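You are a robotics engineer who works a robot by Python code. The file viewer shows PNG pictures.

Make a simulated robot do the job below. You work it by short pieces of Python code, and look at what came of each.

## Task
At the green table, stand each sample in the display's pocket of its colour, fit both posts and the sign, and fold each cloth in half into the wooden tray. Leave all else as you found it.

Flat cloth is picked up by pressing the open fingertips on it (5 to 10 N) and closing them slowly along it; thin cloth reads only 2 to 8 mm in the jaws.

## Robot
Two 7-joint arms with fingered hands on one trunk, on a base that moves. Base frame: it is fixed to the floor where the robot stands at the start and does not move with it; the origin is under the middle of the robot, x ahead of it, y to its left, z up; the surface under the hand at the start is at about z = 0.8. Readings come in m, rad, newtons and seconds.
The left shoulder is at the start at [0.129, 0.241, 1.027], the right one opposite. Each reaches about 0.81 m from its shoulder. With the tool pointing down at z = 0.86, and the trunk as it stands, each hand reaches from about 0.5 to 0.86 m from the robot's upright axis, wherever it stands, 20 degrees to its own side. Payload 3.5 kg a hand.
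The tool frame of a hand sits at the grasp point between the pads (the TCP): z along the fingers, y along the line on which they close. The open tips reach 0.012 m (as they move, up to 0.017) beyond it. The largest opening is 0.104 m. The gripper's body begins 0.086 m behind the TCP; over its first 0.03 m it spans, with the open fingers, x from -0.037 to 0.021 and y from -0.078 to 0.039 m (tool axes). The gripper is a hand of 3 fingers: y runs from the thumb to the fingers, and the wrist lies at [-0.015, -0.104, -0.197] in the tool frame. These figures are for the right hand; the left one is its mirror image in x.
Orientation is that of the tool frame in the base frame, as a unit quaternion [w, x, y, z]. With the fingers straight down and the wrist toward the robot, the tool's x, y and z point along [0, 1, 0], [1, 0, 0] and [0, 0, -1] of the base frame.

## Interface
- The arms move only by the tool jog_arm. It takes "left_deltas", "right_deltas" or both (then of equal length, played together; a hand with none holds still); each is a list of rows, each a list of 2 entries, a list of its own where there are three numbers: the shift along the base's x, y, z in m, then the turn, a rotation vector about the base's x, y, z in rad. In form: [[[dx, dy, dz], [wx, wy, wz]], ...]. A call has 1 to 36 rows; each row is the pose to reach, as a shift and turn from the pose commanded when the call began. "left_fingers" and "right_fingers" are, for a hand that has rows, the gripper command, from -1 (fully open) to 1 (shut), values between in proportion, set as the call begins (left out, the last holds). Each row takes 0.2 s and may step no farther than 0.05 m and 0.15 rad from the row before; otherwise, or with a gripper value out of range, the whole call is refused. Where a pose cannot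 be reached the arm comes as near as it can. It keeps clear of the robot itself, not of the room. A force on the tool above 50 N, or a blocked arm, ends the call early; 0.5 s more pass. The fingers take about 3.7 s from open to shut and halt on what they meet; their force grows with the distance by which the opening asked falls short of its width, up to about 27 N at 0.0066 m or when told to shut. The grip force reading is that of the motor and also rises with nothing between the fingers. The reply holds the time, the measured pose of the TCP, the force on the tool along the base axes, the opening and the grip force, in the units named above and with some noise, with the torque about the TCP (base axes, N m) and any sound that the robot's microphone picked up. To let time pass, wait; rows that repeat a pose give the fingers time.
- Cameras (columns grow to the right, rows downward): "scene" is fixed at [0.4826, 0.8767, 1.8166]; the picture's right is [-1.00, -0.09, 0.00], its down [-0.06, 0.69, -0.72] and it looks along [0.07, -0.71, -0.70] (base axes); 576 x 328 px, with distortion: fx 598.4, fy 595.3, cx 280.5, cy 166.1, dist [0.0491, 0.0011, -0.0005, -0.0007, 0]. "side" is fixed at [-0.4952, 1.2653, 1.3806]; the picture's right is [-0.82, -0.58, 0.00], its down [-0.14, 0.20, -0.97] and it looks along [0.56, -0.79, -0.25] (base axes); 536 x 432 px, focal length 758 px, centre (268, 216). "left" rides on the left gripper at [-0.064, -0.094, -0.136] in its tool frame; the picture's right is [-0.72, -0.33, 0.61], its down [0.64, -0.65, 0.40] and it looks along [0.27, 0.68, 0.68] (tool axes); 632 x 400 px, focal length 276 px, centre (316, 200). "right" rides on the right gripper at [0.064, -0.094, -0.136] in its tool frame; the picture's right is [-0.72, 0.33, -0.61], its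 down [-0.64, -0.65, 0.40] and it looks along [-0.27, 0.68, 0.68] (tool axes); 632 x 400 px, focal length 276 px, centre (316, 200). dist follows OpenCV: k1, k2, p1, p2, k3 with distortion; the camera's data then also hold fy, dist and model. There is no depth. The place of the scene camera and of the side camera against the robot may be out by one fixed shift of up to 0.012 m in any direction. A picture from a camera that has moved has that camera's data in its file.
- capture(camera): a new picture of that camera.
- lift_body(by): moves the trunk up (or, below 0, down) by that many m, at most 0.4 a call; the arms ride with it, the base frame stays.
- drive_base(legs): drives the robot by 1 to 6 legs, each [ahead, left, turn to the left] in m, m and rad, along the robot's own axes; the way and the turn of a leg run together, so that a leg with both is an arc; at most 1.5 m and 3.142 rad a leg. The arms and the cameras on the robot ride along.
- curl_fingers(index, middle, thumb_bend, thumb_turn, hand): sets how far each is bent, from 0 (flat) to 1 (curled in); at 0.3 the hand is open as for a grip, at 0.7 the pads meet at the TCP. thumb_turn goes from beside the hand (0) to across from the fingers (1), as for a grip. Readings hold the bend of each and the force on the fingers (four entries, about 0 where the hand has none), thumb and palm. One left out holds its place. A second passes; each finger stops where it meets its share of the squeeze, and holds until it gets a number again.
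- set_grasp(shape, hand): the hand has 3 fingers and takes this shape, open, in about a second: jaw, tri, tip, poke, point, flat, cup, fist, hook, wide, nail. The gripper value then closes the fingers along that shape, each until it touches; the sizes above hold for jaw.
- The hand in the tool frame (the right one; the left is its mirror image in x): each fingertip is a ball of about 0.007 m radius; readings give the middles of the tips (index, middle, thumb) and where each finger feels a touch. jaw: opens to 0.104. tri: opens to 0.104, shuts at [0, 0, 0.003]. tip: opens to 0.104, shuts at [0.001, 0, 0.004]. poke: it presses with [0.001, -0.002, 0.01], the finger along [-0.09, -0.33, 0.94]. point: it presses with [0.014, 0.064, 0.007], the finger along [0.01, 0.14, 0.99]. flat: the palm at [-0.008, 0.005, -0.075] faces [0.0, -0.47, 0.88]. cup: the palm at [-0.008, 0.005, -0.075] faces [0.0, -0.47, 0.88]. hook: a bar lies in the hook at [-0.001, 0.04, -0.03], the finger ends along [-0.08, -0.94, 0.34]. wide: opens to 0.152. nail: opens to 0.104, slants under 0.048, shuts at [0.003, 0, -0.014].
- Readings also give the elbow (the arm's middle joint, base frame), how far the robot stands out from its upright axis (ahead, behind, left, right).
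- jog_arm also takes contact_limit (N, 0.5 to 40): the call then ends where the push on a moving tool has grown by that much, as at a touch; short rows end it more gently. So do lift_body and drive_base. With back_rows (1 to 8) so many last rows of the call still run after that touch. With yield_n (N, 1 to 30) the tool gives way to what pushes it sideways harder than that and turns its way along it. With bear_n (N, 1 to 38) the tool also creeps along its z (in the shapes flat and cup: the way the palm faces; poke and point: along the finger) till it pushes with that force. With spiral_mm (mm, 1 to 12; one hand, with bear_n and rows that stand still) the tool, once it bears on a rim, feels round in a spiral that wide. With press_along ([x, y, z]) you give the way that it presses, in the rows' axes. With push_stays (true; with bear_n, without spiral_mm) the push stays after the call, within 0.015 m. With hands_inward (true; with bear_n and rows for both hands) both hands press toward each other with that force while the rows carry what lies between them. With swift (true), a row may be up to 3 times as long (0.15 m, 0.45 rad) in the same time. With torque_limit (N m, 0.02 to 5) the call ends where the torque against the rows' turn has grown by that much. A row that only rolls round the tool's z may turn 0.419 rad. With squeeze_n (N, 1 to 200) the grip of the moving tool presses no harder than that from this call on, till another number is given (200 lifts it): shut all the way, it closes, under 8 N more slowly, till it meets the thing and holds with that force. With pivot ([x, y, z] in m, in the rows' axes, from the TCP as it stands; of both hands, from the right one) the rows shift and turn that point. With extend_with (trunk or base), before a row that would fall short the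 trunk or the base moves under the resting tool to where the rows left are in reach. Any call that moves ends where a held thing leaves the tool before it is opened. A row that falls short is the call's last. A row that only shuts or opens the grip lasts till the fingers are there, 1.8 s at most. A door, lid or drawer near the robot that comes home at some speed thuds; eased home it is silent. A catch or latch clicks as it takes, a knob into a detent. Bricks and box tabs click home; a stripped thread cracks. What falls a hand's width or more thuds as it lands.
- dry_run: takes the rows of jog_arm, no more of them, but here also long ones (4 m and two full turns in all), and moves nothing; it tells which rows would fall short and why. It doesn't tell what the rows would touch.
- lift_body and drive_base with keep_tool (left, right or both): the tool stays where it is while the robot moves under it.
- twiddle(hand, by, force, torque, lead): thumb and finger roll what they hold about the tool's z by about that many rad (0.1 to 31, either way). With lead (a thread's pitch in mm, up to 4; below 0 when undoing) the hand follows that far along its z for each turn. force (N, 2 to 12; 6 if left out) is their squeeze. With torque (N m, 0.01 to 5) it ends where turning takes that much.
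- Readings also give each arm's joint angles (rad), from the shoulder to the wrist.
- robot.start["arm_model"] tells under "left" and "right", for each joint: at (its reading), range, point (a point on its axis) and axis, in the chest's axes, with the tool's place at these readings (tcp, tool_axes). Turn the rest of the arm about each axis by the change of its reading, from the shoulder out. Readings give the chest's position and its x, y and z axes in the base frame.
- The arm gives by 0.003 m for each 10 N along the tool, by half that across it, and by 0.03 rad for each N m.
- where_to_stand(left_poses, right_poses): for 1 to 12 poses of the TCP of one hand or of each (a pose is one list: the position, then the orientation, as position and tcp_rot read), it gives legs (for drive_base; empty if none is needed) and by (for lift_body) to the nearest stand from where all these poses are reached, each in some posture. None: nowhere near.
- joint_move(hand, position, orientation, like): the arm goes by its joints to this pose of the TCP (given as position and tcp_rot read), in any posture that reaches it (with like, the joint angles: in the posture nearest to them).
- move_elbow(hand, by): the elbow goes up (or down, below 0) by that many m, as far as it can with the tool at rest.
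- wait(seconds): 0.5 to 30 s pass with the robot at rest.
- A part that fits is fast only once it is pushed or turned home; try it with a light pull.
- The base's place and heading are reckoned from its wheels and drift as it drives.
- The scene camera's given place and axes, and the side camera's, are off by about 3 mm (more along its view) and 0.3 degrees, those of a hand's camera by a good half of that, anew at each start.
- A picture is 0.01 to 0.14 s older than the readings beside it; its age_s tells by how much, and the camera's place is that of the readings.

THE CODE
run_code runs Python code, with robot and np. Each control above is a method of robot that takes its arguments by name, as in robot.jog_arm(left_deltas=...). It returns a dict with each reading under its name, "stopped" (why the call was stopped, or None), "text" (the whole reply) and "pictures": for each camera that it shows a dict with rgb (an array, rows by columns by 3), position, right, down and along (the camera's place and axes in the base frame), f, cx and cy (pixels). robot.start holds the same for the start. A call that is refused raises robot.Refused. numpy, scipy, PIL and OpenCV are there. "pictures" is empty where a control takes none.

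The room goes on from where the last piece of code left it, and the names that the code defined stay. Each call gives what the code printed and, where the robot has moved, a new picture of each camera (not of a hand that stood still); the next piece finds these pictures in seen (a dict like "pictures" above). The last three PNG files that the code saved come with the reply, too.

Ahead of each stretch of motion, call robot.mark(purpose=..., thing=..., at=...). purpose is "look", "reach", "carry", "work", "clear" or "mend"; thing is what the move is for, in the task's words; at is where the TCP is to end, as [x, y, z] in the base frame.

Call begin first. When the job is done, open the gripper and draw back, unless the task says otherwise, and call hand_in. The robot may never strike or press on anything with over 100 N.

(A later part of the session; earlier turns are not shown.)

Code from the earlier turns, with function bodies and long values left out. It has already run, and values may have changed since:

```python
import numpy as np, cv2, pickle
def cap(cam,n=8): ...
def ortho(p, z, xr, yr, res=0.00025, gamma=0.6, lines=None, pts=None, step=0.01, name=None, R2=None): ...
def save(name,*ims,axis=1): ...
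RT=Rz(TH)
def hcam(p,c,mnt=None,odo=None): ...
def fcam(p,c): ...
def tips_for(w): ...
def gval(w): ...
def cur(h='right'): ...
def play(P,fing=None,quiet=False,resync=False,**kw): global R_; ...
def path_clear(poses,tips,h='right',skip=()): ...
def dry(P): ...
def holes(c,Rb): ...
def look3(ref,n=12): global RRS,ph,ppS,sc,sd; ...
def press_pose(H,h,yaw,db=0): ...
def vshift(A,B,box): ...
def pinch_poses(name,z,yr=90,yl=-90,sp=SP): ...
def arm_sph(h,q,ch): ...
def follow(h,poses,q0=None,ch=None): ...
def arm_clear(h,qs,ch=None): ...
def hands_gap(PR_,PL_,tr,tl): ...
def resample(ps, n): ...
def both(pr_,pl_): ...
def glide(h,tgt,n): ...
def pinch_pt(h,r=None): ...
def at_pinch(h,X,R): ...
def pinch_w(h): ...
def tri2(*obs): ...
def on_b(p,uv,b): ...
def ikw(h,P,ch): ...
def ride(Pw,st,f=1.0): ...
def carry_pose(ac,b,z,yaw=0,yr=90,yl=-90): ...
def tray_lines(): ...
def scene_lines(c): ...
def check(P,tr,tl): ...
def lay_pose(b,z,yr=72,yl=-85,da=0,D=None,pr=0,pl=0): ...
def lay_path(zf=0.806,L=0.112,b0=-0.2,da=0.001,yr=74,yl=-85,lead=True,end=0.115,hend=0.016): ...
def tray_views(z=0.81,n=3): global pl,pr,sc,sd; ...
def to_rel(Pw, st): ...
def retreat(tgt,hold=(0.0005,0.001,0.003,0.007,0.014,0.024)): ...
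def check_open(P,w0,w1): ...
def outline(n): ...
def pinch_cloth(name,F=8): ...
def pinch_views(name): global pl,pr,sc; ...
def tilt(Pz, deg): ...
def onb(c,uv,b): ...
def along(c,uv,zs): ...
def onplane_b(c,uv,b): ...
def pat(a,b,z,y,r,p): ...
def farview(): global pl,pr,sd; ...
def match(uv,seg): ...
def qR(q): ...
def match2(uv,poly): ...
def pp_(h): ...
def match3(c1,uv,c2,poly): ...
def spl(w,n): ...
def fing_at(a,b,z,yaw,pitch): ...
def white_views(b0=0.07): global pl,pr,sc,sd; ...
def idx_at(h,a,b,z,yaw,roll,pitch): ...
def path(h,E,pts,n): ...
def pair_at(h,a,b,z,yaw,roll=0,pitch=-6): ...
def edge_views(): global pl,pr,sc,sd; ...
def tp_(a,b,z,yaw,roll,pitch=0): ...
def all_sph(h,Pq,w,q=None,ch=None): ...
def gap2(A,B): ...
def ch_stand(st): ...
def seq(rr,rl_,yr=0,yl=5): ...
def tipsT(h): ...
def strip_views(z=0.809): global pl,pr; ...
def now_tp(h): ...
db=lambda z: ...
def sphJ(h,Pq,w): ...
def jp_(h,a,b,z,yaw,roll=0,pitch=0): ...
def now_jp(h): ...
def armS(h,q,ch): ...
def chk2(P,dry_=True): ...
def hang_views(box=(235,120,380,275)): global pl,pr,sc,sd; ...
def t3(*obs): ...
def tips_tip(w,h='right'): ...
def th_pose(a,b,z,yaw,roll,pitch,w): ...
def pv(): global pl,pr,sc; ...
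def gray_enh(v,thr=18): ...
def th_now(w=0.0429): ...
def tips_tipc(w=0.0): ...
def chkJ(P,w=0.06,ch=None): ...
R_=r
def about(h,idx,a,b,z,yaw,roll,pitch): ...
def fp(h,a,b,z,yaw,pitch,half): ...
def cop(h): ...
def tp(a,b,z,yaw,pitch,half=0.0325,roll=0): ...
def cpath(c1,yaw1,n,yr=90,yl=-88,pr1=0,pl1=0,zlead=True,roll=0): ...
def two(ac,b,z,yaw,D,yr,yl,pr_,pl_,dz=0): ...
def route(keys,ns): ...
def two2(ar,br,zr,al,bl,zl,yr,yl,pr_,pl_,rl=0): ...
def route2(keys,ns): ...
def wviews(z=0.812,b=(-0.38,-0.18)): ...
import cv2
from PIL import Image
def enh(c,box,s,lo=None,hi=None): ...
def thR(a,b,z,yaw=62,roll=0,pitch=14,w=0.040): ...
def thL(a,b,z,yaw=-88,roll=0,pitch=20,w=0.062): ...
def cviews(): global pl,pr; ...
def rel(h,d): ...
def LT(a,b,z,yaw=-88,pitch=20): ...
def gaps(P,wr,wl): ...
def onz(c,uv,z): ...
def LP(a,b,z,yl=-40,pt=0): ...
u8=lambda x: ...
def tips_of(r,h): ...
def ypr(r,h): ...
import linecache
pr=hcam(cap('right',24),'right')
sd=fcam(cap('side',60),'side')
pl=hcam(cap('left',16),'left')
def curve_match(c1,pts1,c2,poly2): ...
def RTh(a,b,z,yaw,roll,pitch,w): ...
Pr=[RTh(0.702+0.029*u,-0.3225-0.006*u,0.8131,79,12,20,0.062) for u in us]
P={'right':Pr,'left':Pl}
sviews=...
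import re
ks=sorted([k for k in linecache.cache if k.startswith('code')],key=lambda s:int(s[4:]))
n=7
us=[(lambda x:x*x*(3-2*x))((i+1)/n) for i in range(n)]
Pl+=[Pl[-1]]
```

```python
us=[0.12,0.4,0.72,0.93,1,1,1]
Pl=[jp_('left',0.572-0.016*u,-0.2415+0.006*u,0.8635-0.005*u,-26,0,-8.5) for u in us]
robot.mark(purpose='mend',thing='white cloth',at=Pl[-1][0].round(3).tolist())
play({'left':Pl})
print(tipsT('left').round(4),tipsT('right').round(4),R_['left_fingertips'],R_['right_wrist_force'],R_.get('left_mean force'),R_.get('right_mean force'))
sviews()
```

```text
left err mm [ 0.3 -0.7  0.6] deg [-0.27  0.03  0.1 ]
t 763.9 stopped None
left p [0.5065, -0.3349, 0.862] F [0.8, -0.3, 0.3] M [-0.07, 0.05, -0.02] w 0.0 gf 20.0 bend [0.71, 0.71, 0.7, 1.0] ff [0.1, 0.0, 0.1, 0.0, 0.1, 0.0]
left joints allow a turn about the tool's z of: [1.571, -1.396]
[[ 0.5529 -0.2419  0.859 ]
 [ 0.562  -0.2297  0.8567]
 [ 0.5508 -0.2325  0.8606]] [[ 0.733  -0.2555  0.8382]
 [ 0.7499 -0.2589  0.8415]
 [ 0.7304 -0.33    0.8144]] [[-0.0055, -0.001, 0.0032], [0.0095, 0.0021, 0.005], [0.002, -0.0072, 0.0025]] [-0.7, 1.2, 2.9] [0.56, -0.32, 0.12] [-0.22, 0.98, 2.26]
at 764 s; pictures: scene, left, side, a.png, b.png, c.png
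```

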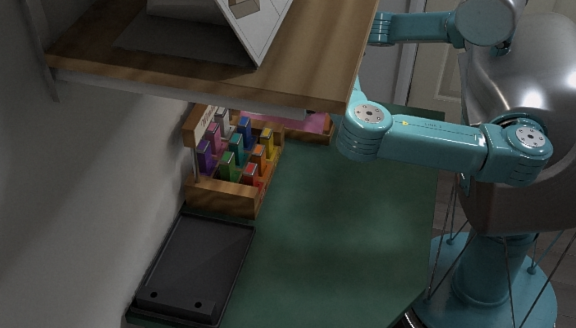

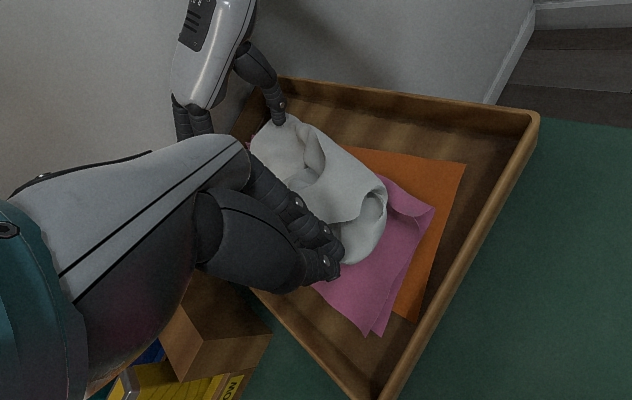

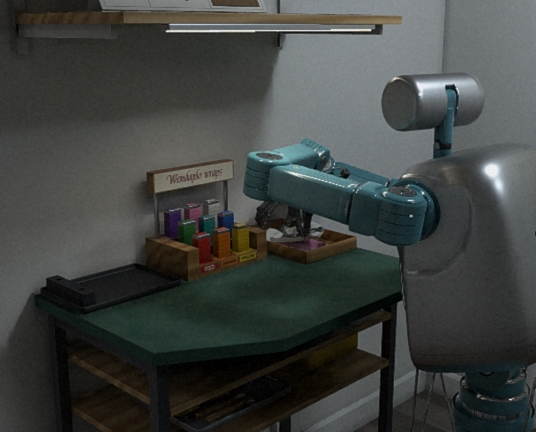

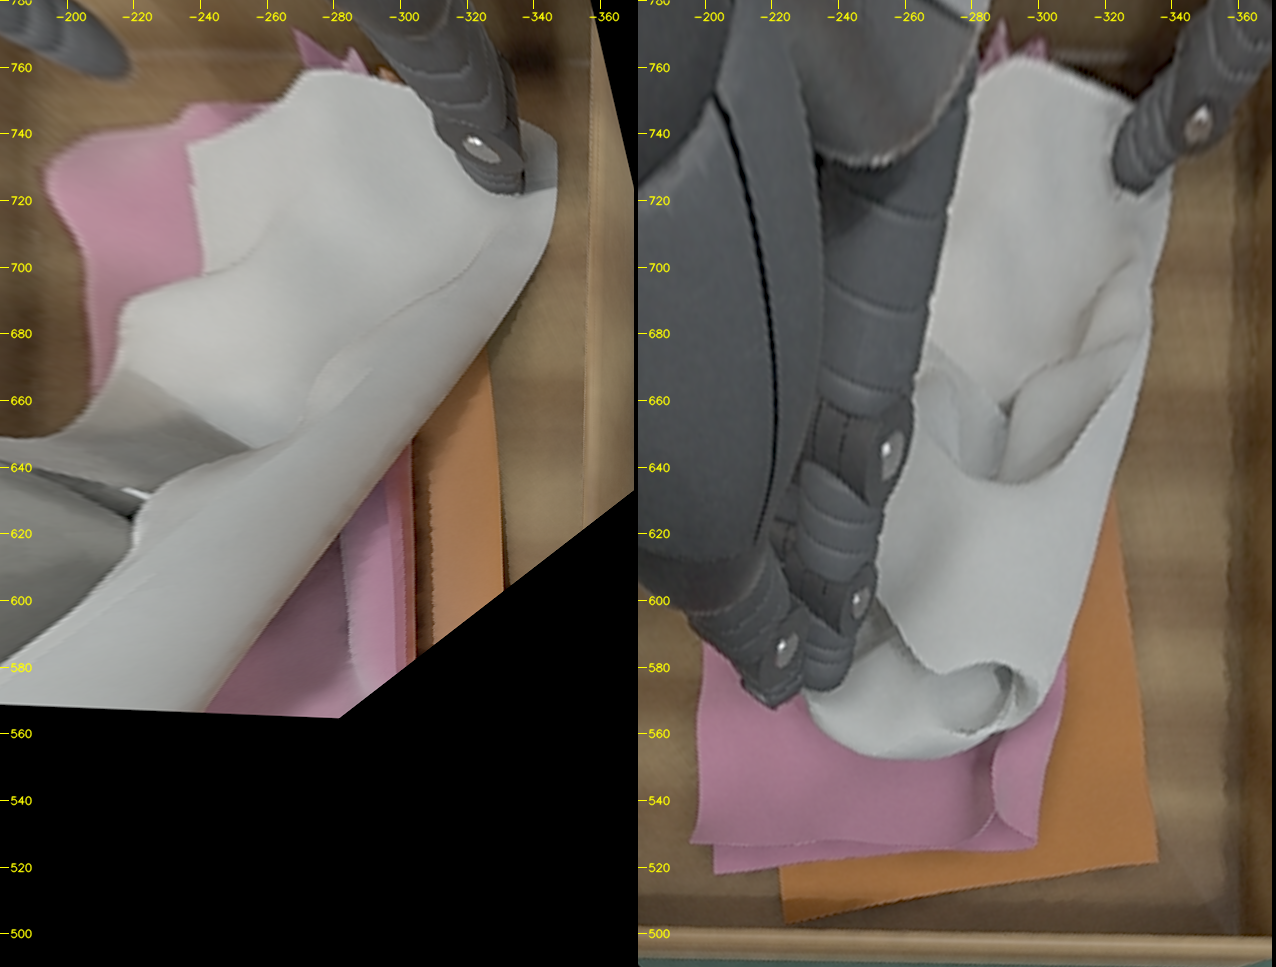

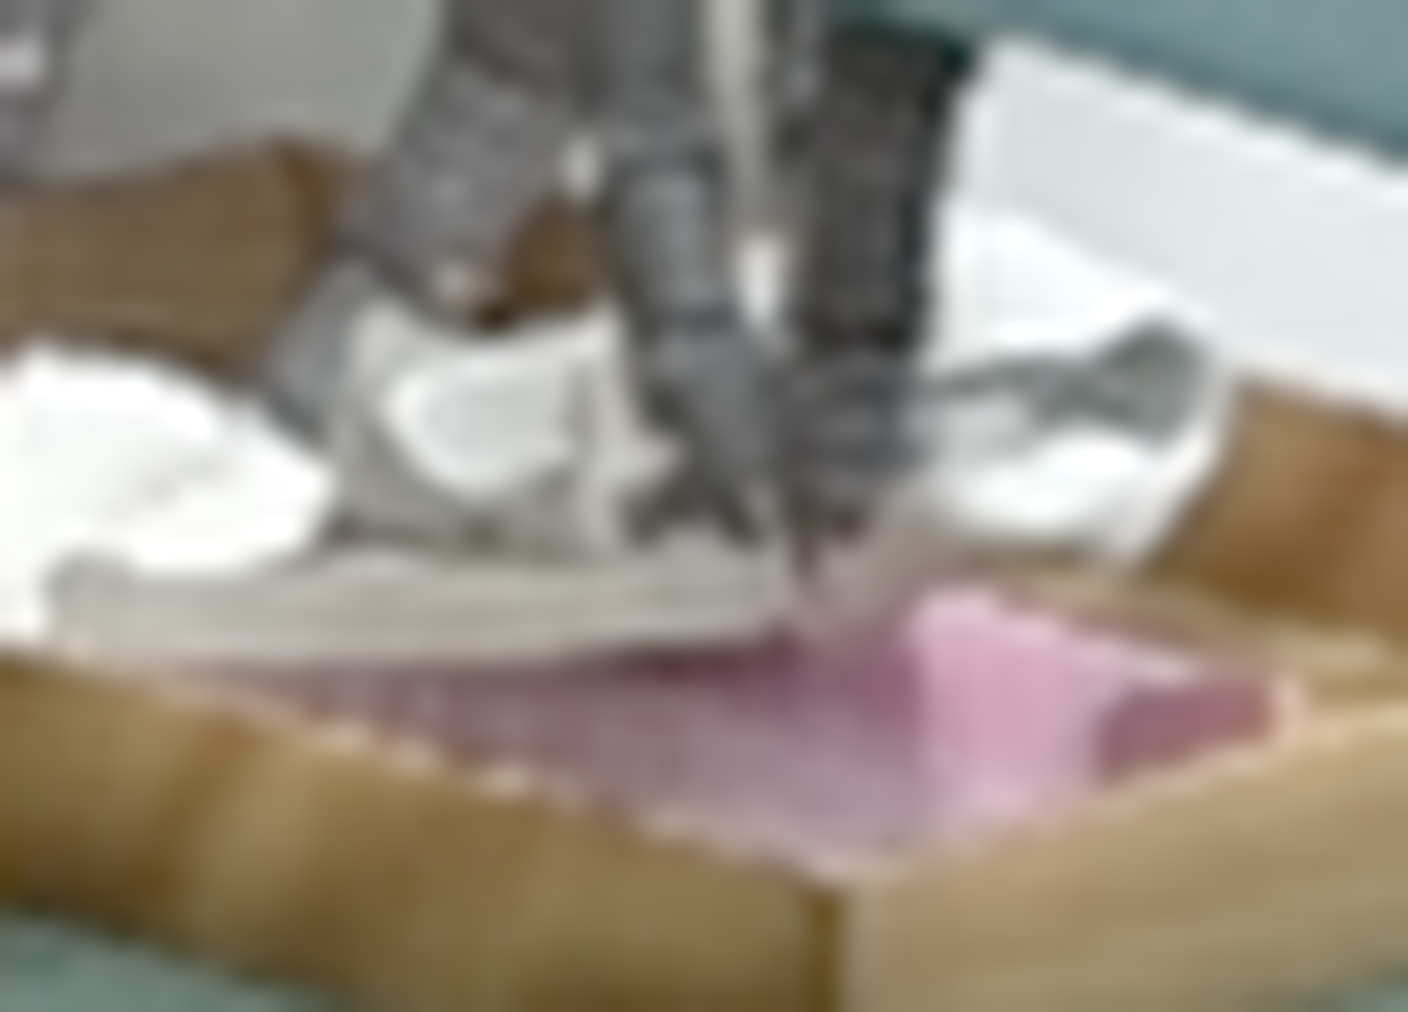

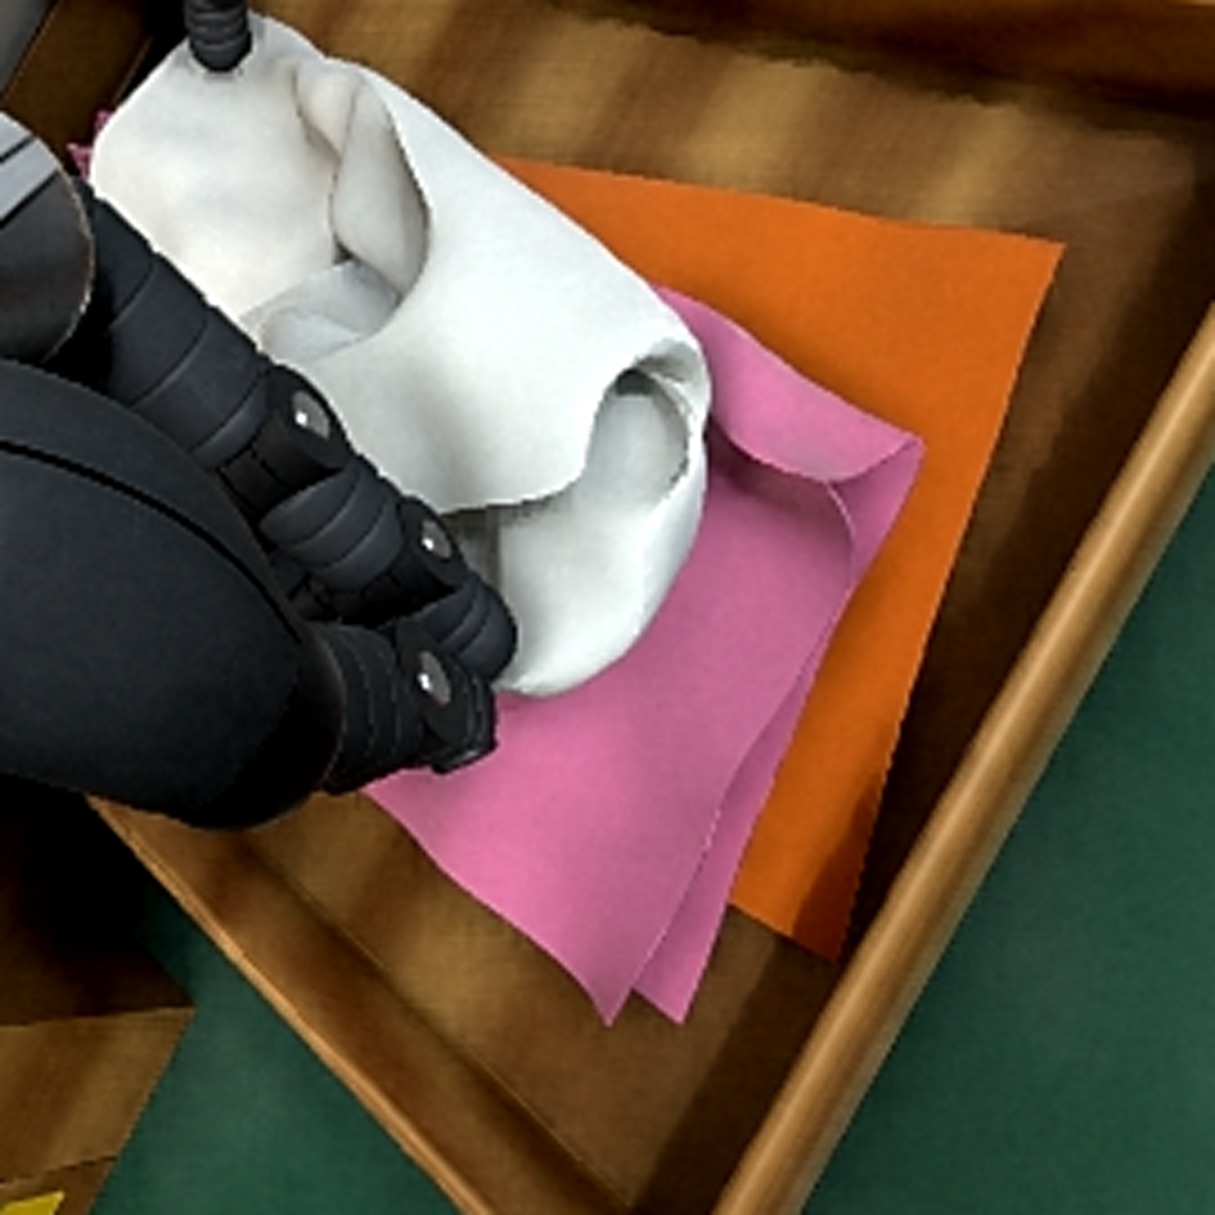

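```python
am=robot.start['arm_model']['left']
print(am if len(str(am))<1500 else str(am)[:1500])
for yaw in(-15,-26,-40):
    for pt in(-15,-25,-35):
        E1=jp_('left',0.562,-0.238,0.842,yaw,0,pt); E2=jp_('left',0.59,-0.240,0.825,yaw,0,pt)
        Pl=glide('left',E1,5)+[E2]
        ql=follow('left',Pl)
        print(yaw,pt,round(max(e for q,e in ql),4),ql[-2][0].round(2),gaps({'right':[cur('right')]*6,'left':Pl},0.062,0.02)[0][-2:],path_clear(Pl,tips_for(0.02)*[-1,1,1],'left',skip=('table',)),arm_clear('left',ql))
```

```text
{'at': [2.58064, 1.07181, -1.39539, 2.33892, 1.74393, -1.7113, 1.28037], 'range': [[-1.15192, 2.96706], [-0.40143, 2.56563], [-2.56563, 2.56563], [0.03491, 2.51327], [-2.86234, 2.86234], [-2.00713, 2.00713], [-3.00197, 3.00197]], 'point': [[0.02, 0.1735, 0.0], [0.02, 0.2405, 0.0], [0.043, 0.32, 0.0367], [0.1058, 0.4918, 0.1459], [0.1215, 0.416, 0.1985], [0.1305, 0.2363, 0.2575], [0.1755, 0.2363, 0.2259]], 'axis': [[0.0, -1.0, 0.0], [-0.8467, 0.0, 0.532], [-0.2546, -0.878, -0.4052], [0.9153, -0.0835, -0.3941], [-0.0476, 0.949, -0.3117], [-0.5518, -0.2851, -0.7837], [-0.8178, 0.0005, 0.5756]], 'slides': [False, False, False, False, False, False, False], 'tcp': [0.2904, 0.2212, 0.1018], 'tool_axes': [[0.0011, 1.0, 0.0008], [0.9518, -0.0013, 0.3067], [0.3067, 0.0004, -0.9518]]}
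-15 -15 0.0001 [ 2.01  0.03 -1.63  1.42  1.39 -1.33  1.01] [79, 54] ((40.9, 'trayF', 'thumb2'), 2) (97, 'blockR', 5)
-15 -25 0.0 [ 2.   -0.07 -1.61  1.16  1.55 -1.43  0.82] [69, 45] ((41.8, 'trayF', 'thumb2'), 1) (98, 'blockR', 5)
-15 -35 0.0072 [ 1.98 -0.21 -1.61  0.82  1.66 -1.57  0.62] [60, 37] ((42.1, 'trayF', 'thumb2'), 0) (90, 'sign', 5)
-26 -15 0.0001 [ 2.    0.05 -1.61  1.41  1.43 -1.28  0.79] [75, 51] ((41.5, 'trayF', 'thumb2'), 2) (94, 'blockR', 5)
-26 -25 0.0 [ 1.99 -0.07 -1.6   1.14  1.57 -1.41  0.62] [65, 41] ((42.0, 'trayF', 'thumb2'), 0) (99, 'blockR', 5)
-26 -35 0.0106 [ 1.98 -0.24 -1.61  0.78  1.67 -1.56  0.42] [58, 35] ((42.2, 'trayF', 'thumb2'), 0) (94, 'sign', 5)
-40 -15 0.0001 [ 1.98  0.06 -1.59  1.38  1.49 -1.24  0.5 ] [75, 50] ((42.0, 'trayF', 'thumb2'), 0) (91, 'blockR', 5)
-40 -25 0.0 [ 1.99 -0.08 -1.59  1.11  1.61 -1.39  0.35] [65, 43] ((42.1, 'trayF', 'thumb2'), 0) (100, 'blockR', 5)
-40 -35 0.0139 [ 1.98 -0.27 -1.61  0.75  1.68 -1.56  0.17] [60, 38] ((42.3, 'trayF', 'thumb2'), 0) (101, 'sign', 5)
at 764 s; pictures: none, as the robot has not moved
```

```python
Pl=glide('left',jp_('left',0.556,-0.2385,0.840,-22,0,-19),6)
robot.mark(purpose='mend',thing='white cloth',at=Pl[-1][0].round(3).tolist())
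play({'left':Pl})
print(tipsT('left').round(4),R_['left_fingertips'])
sviews()
sc=fcam(cap('scene',40),'scene')
im=np.array(sd['rgb'])[226:258,280:332]; im=(np.clip(im/np.percentile(im,99),0,1)**0.55*255)
A=u8(cv2.resize(im,None,fx=24,fy=24,interpolation=cv2.INTER_LANCZOS4))
B=enh(sc,(278,104,330,134),24)
Image.fromarray(np.concatenate([A,B],0)).save('b.png')
```

```text
left err mm [-0.2 -0.5  0.7] deg [ 0.07  0.04 -0.07]
t 765.3 stopped None
left p [0.506, -0.3379, 0.8434] F [0.8, -0.2, 0.3] M [-0.08, 0.04, -0.06] w 0.0 gf 20.1 bend [0.71, 0.71, 0.7, 1.0] ff [0.0, 0.0, 0.1, 0.1, 0.0, 0.0]
left joints allow a turn about the tool's z of: [1.222, -1.047]
[[ 0.5527 -0.245   0.8407]
 [ 0.5605 -0.232   0.838 ]
 [ 0.5503 -0.2359  0.8434]] [[-0.0055, -0.001, 0.0032], [0.0095, 0.0021, 0.005], [0.002, -0.0072, 0.0025]]
at 765 s; pictures: scene, left, side, a.png, c.png, b.png
```

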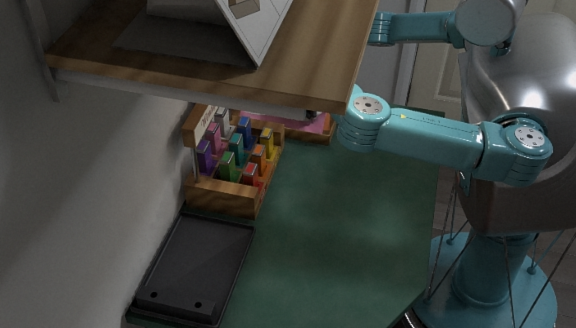

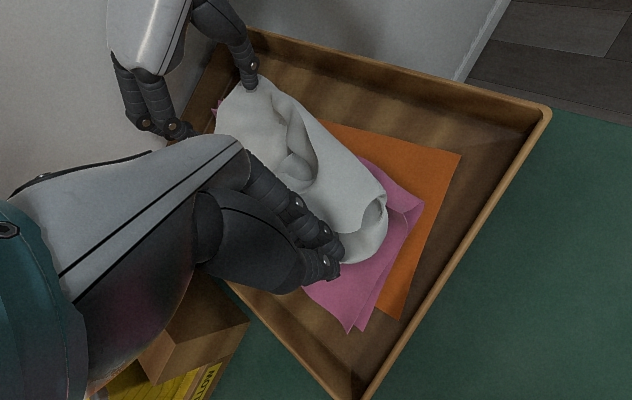

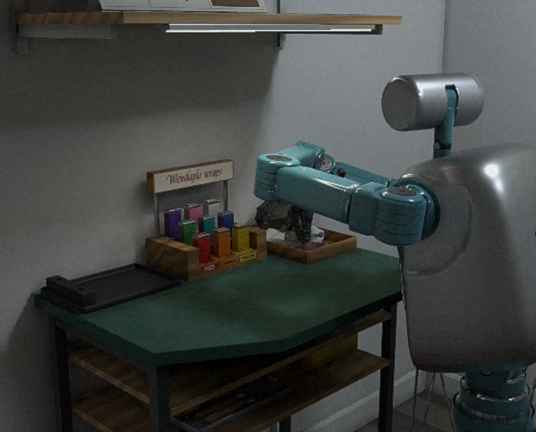

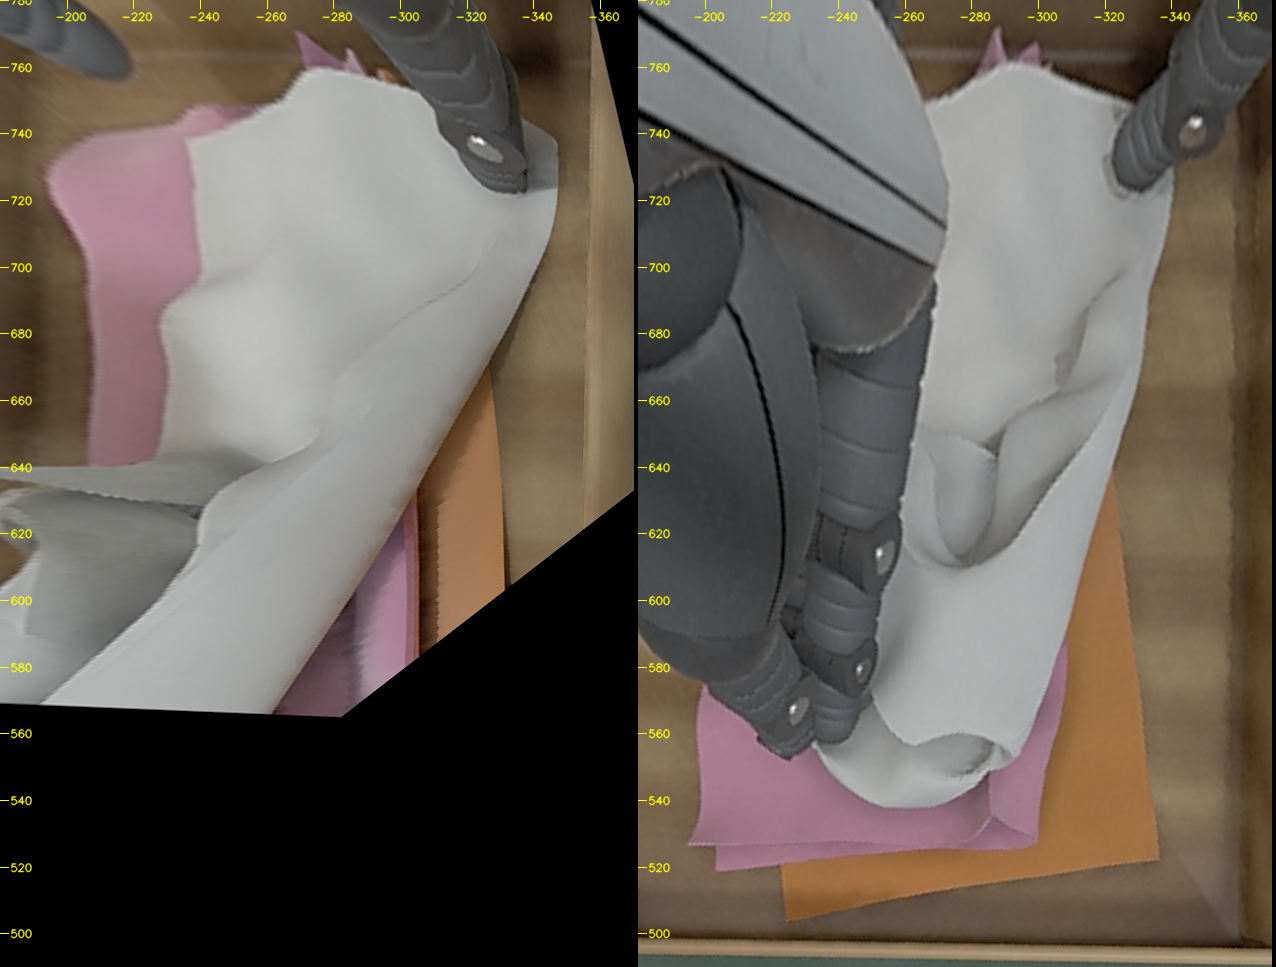

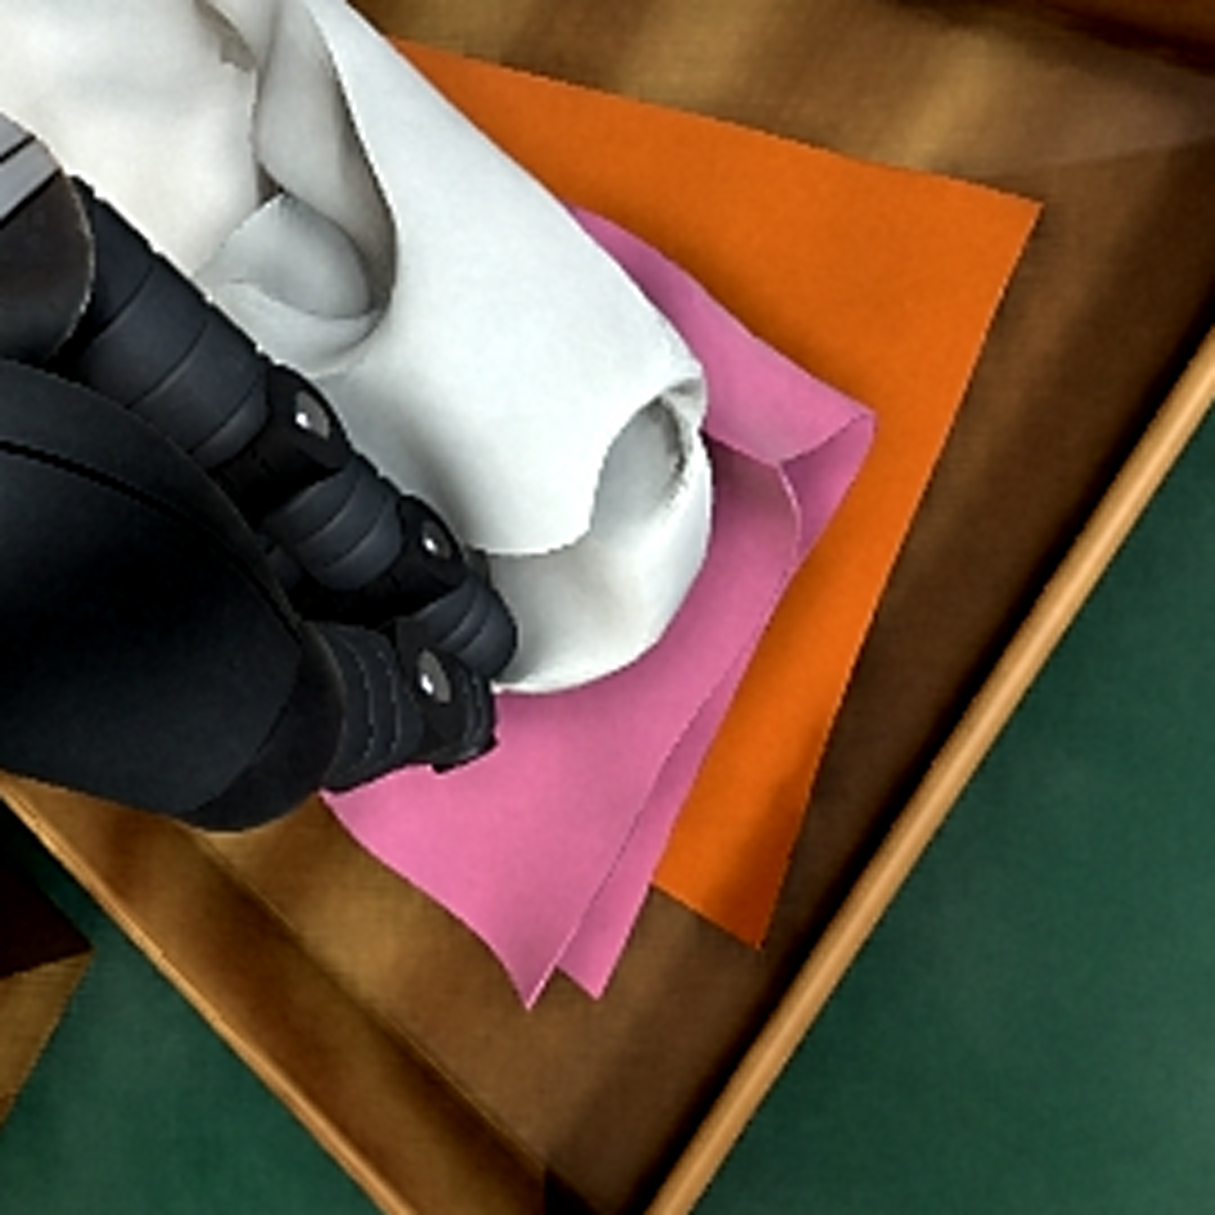

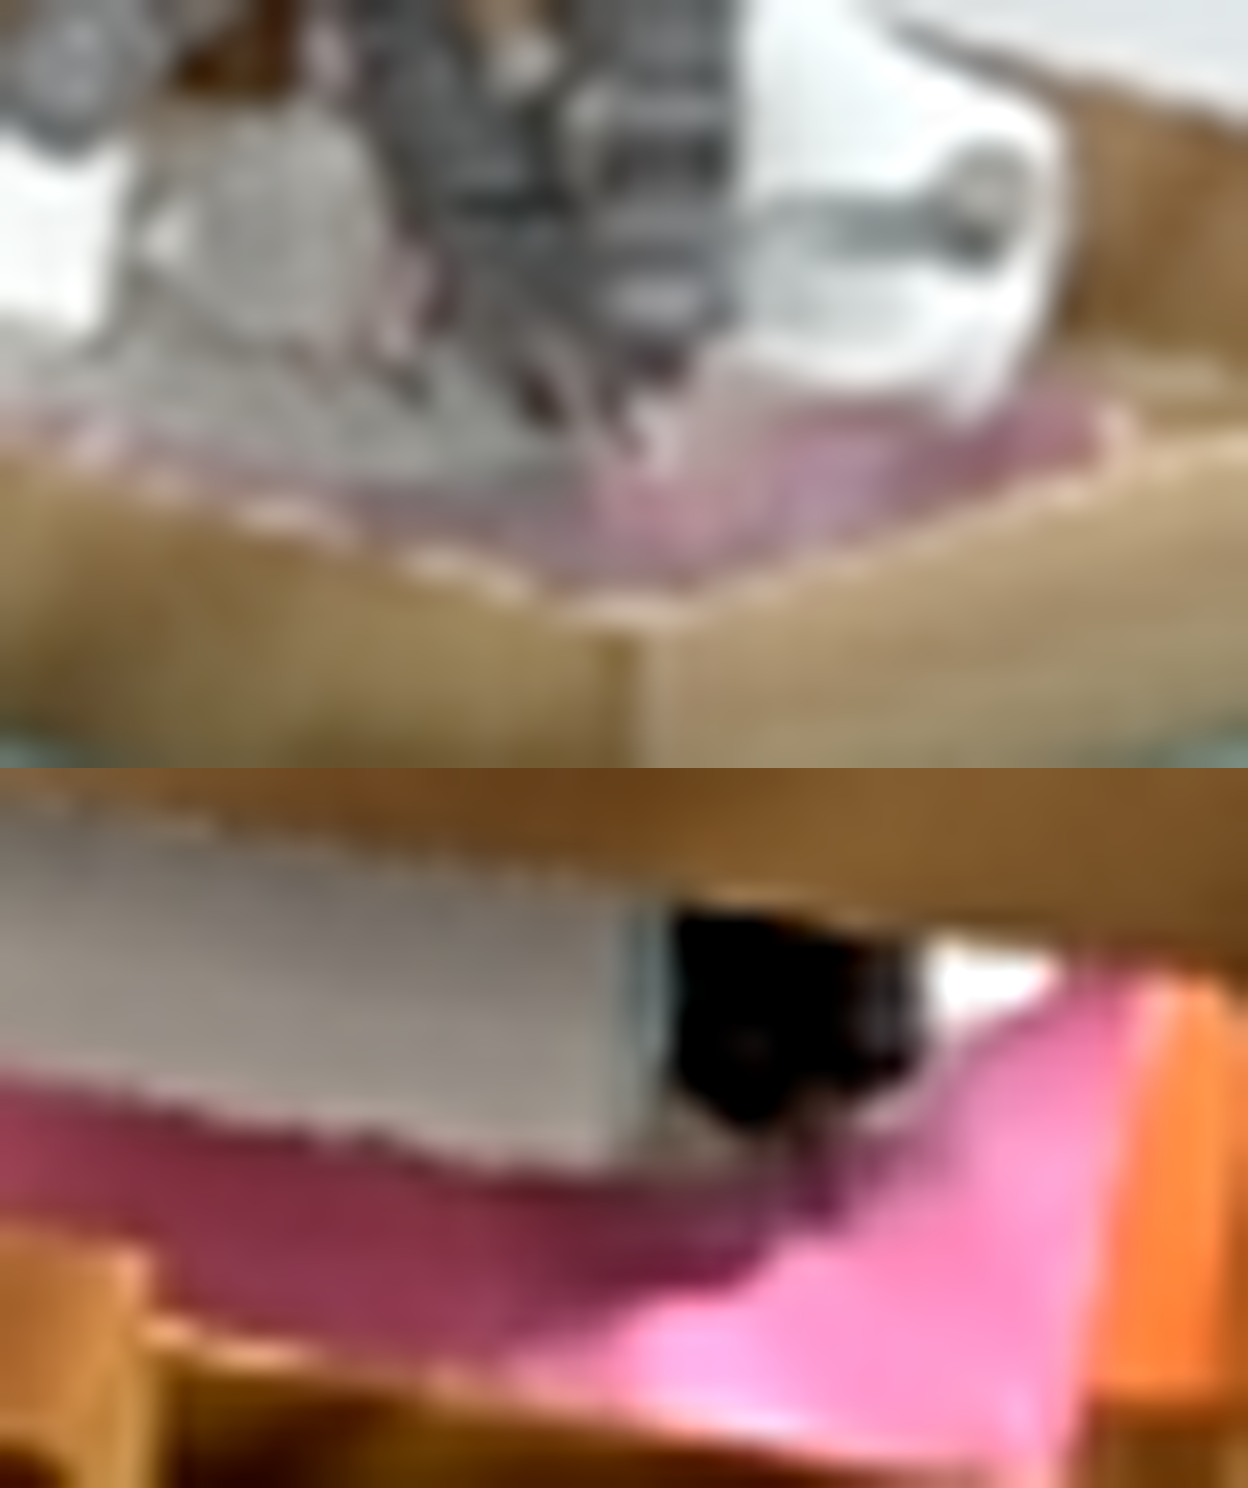

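```python
keys=np.array([[0.556,0.840,-19],[0.557,0.8345,-19],[0.564,0.8305,-18],[0.574,0.8285,-16],[0.584,0.8270,-14],[0.592,0.8255,-12],[0.597,0.8240,-11],[0.598,0.8235,-11]])
Pl=[jp_('left',a,-0.2385,z,-22,0,pt) for a,z,pt in keys[1:]]
print(gaps({'right':[cur('right')]*len(Pl),'left':Pl},0.062,0.005))
robot.mark(purpose='mend',thing='white cloth',at=Pl[-1][0].round(3).tolist())
play({'left':Pl})
print(tipsT('left').round(4),R_['left_fingertips'])
sviews()
def side_scene():
    global sc
    sc=fcam(cap('scene',30),'scene')
    im=np.array(sd['rgb'])[226:258,275:327]; im=(np.clip(im/np.percentile(im,99),0,1)**0.55*255)
    A=u8(cv2.resize(im,None,fx=24,fy=24,interpolation=cv2.INTER_LANCZOS4))
    B=enh(sc,(278,104,330,134),24)
    Image.fromarray(np.concatenate([A,B],0)).save('b.png')
side_scene()
```

```text
([77, 72, 66, 59, 55, 52, 51], (28, 'wall', 0), (90, 'blockR', 5))
left err mm [ 0.6 -0.1  0.6] deg [ 0.08  0.12 -0.16]
t 767.1 stopped None
left p [0.5479, -0.3445, 0.827] F [-0.2, -0.1, 0.6] M [0.03, 0.04, -0.03] w 0.0 gf 19.9 bend [0.71, 0.71, 0.7, 1.0] ff [0.1, 0.0, 0.1, 0.0, 0.0, 0.1]
left joints allow a turn about the tool's z of: [1.222, -1.047]
[[ 0.5955 -0.2444  0.8241]
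 [ 0.6037 -0.2315  0.8217]
 [ 0.5928 -0.2352  0.8259]] [[-0.0055, -0.001, 0.0032], [0.0095, 0.0021, 0.005], [0.002, -0.0072, 0.0025]]
at 767 s; pictures: scene, left, side, a.png, c.png, b.png
```

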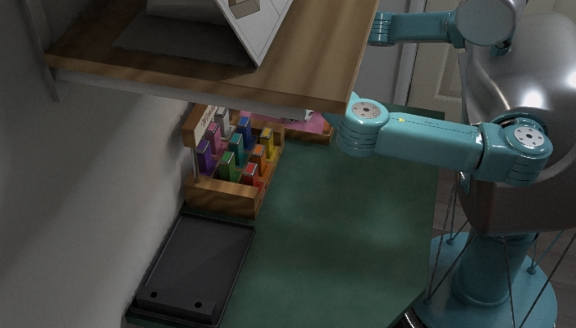

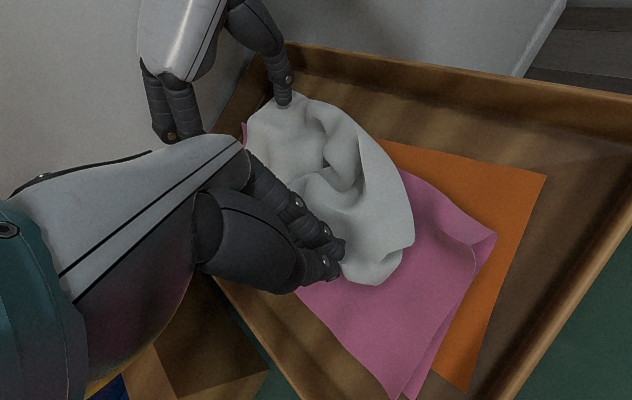

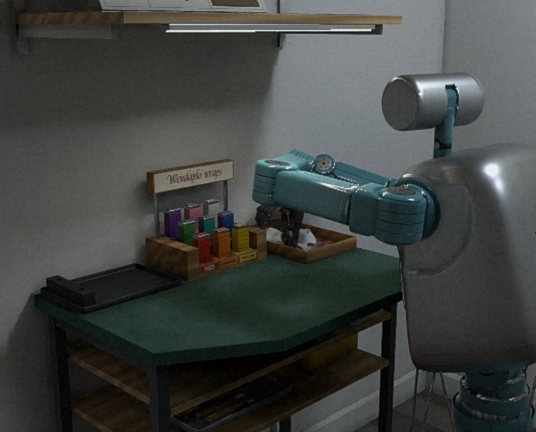

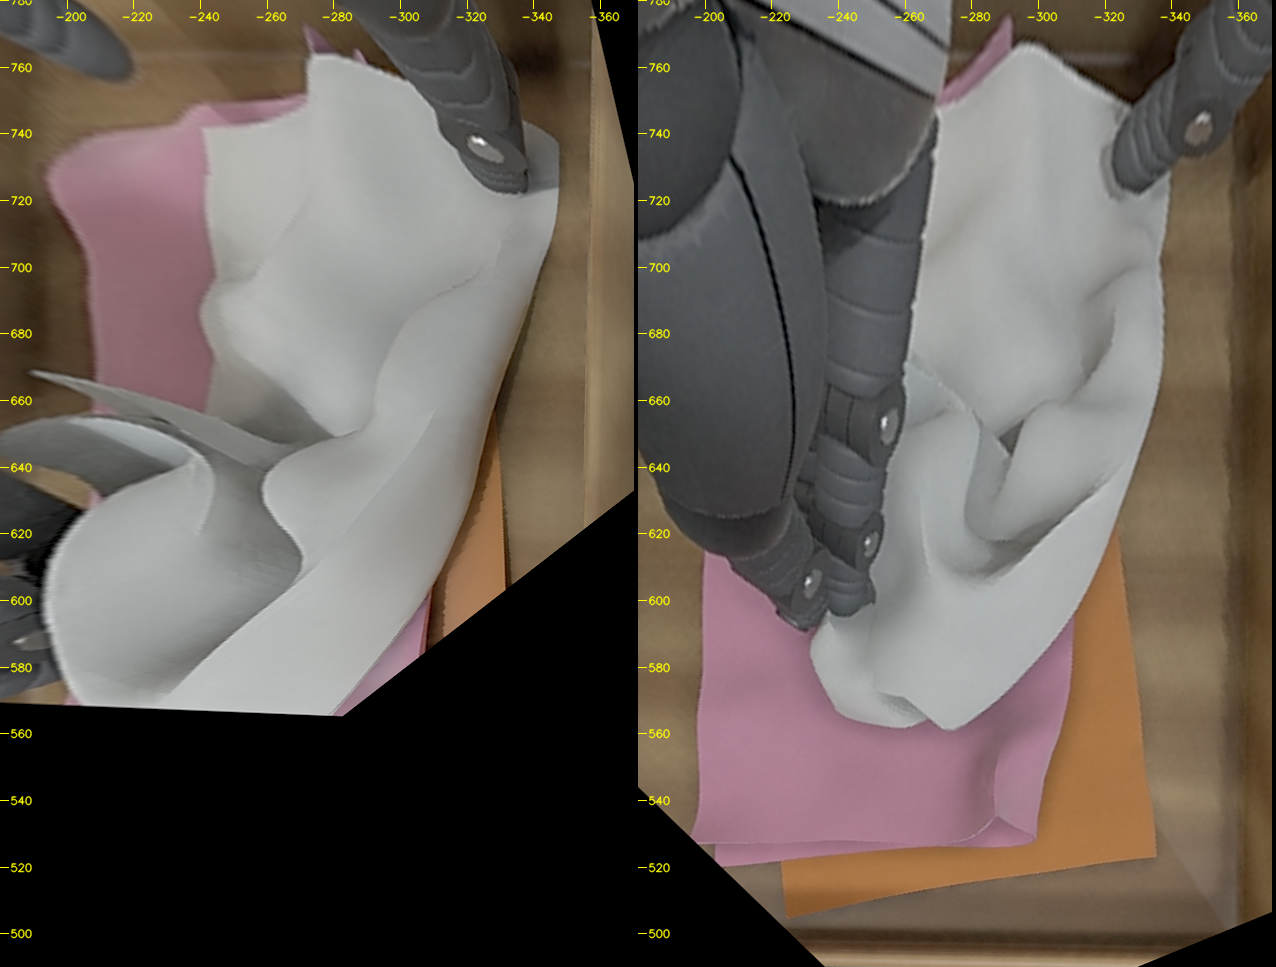

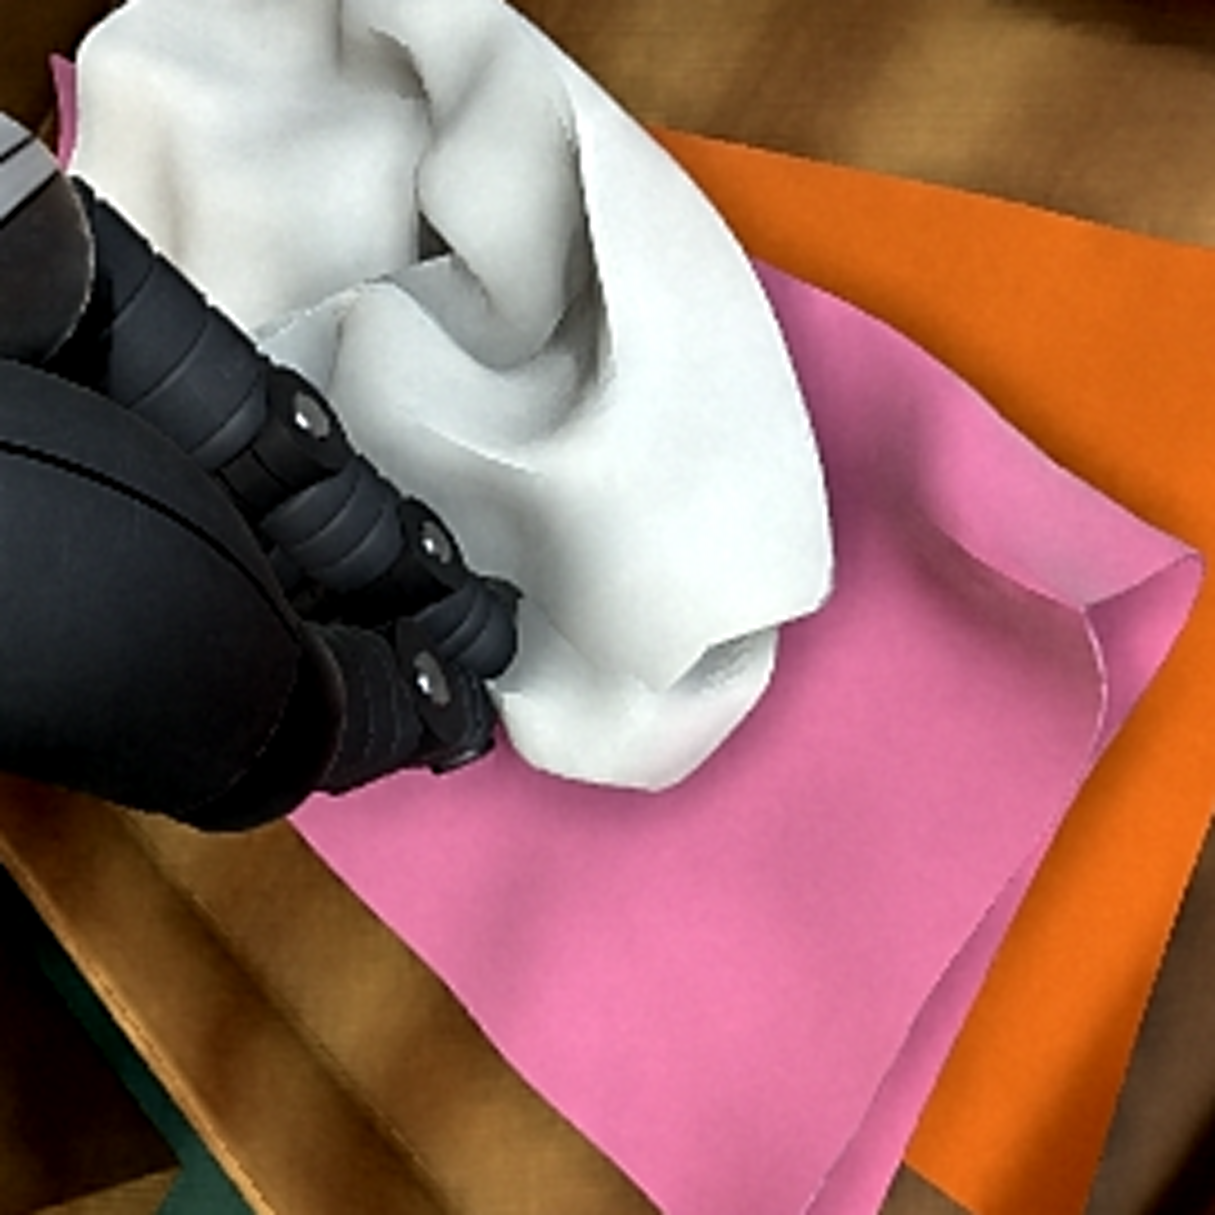

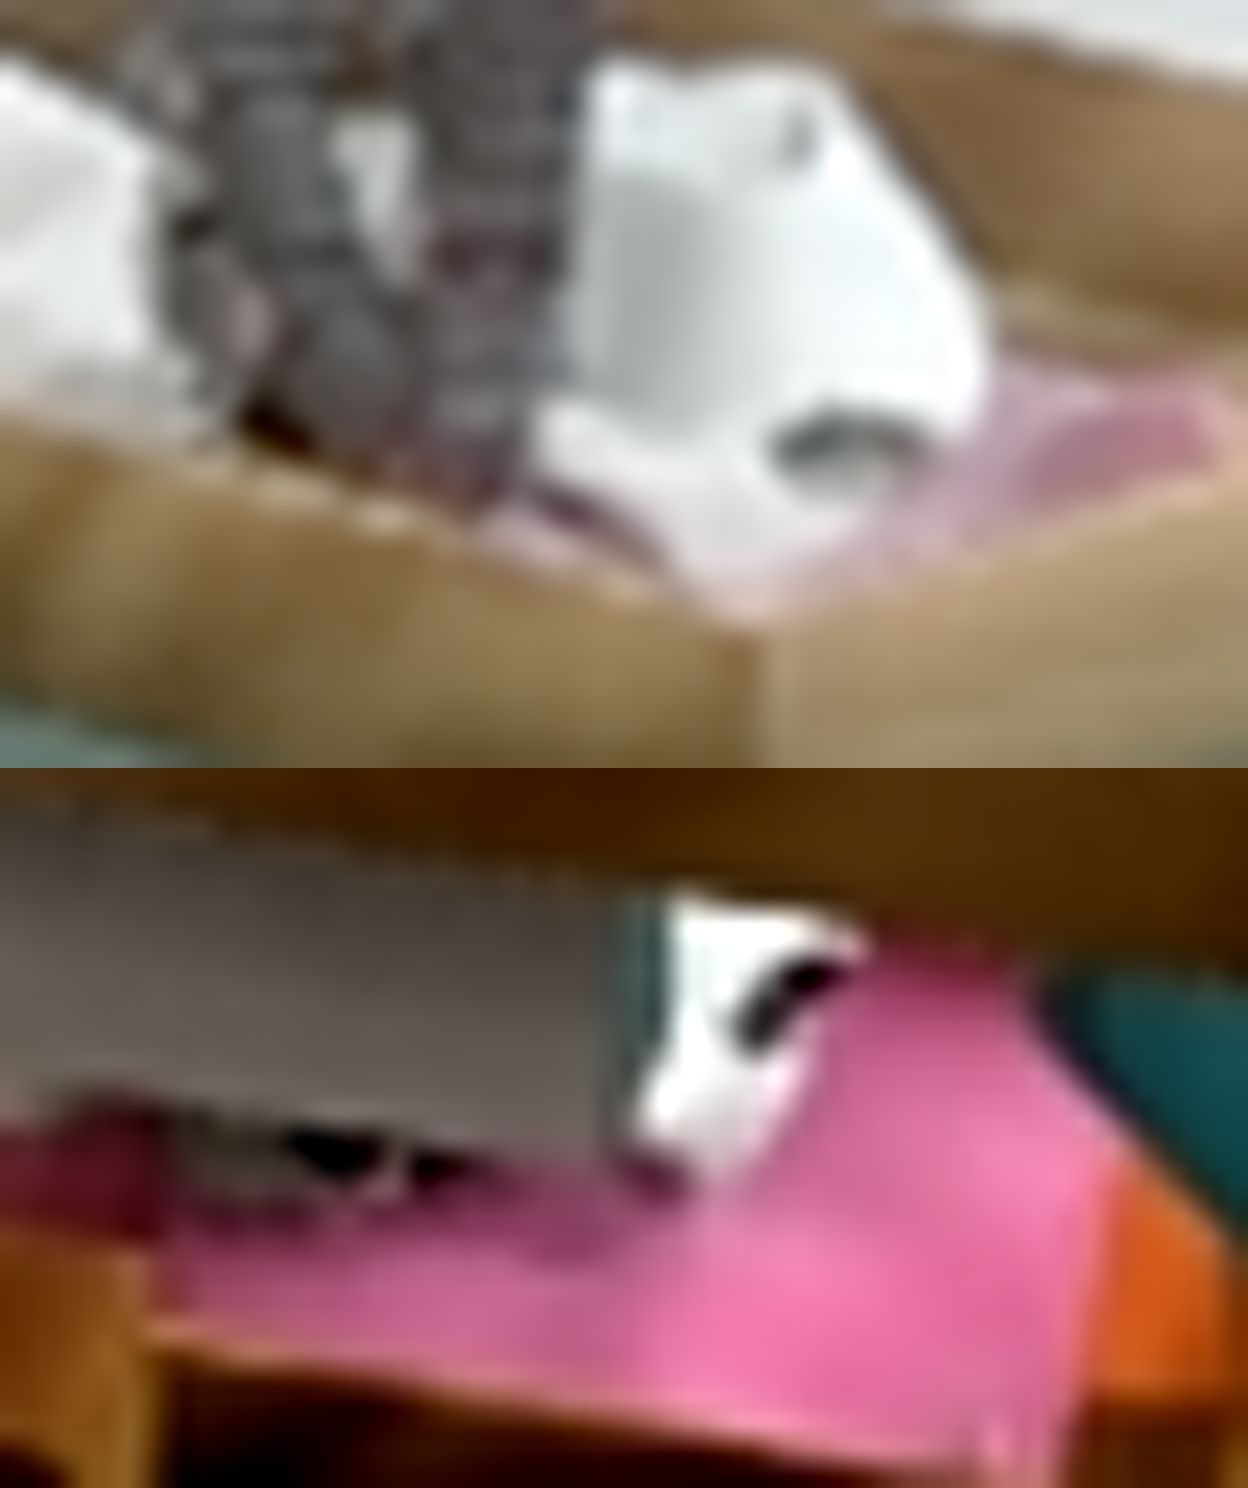

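```python
Pl=[jp_('left',0.598-0.004*u,-0.2385,0.8235,-22,0,-11+3*u) for u in(0.3,0.7,1,1)]
Pl+=[jp_('left',0.594+da,-0.2385+db,0.8235+dz,-22,0,-8+8*u) for da,db,dz,u in((0,0.001,0.005,0.1),(-0.002,0.004,0.016,0.35),(-0.004,0.008,0.029,0.7),(-0.005,0.011,0.037,0.93),(-0.005,0.012,0.040,1))]
print(gaps({'right':[cur('right')]*len(Pl),'left':Pl},0.062,0.022),path_clear(Pl,tips_for(0.022)*[-1,1,1],'left',skip=('table',)))
robot.mark(purpose='mend',thing='white cloth',at=Pl[-1][0].round(3).tolist())
play({'left':Pl},{'left':gval(0.022)})
print(tipsT('left').round(4))
sviews(); side_scene()
```

```text
([52, 55, 57, 57, 59, 64, 68, 71, 72], (28, 'wall', 0), (90, 'blockR', 0)) ((44.8, 'trayL', 'thumb2'), 6)
left err mm [-0.1  0.4  0.7] deg [-0.06  0.1  -0.08]
t 769.4 stopped None
left p [0.5399, -0.3304, 0.8672] F [0.0, -0.3, 0.5] M [0.05, 0.04, 0.01] w 0.0234 gf 0.0 bend [0.61, 0.61, 0.61, 1.0] ff [0.1, 0.0, 0.1, 0.0, 0.1, 0.0]
left joints allow a turn about the tool's z of: [1.571, -1.571]
[[ 0.6037 -0.2409  0.8631]
 [ 0.6096 -0.2234  0.8629]
 [ 0.5703 -0.2195  0.8645]]
at 769 s; pictures: scene, right, left, side, a.png, c.png, b.png
```

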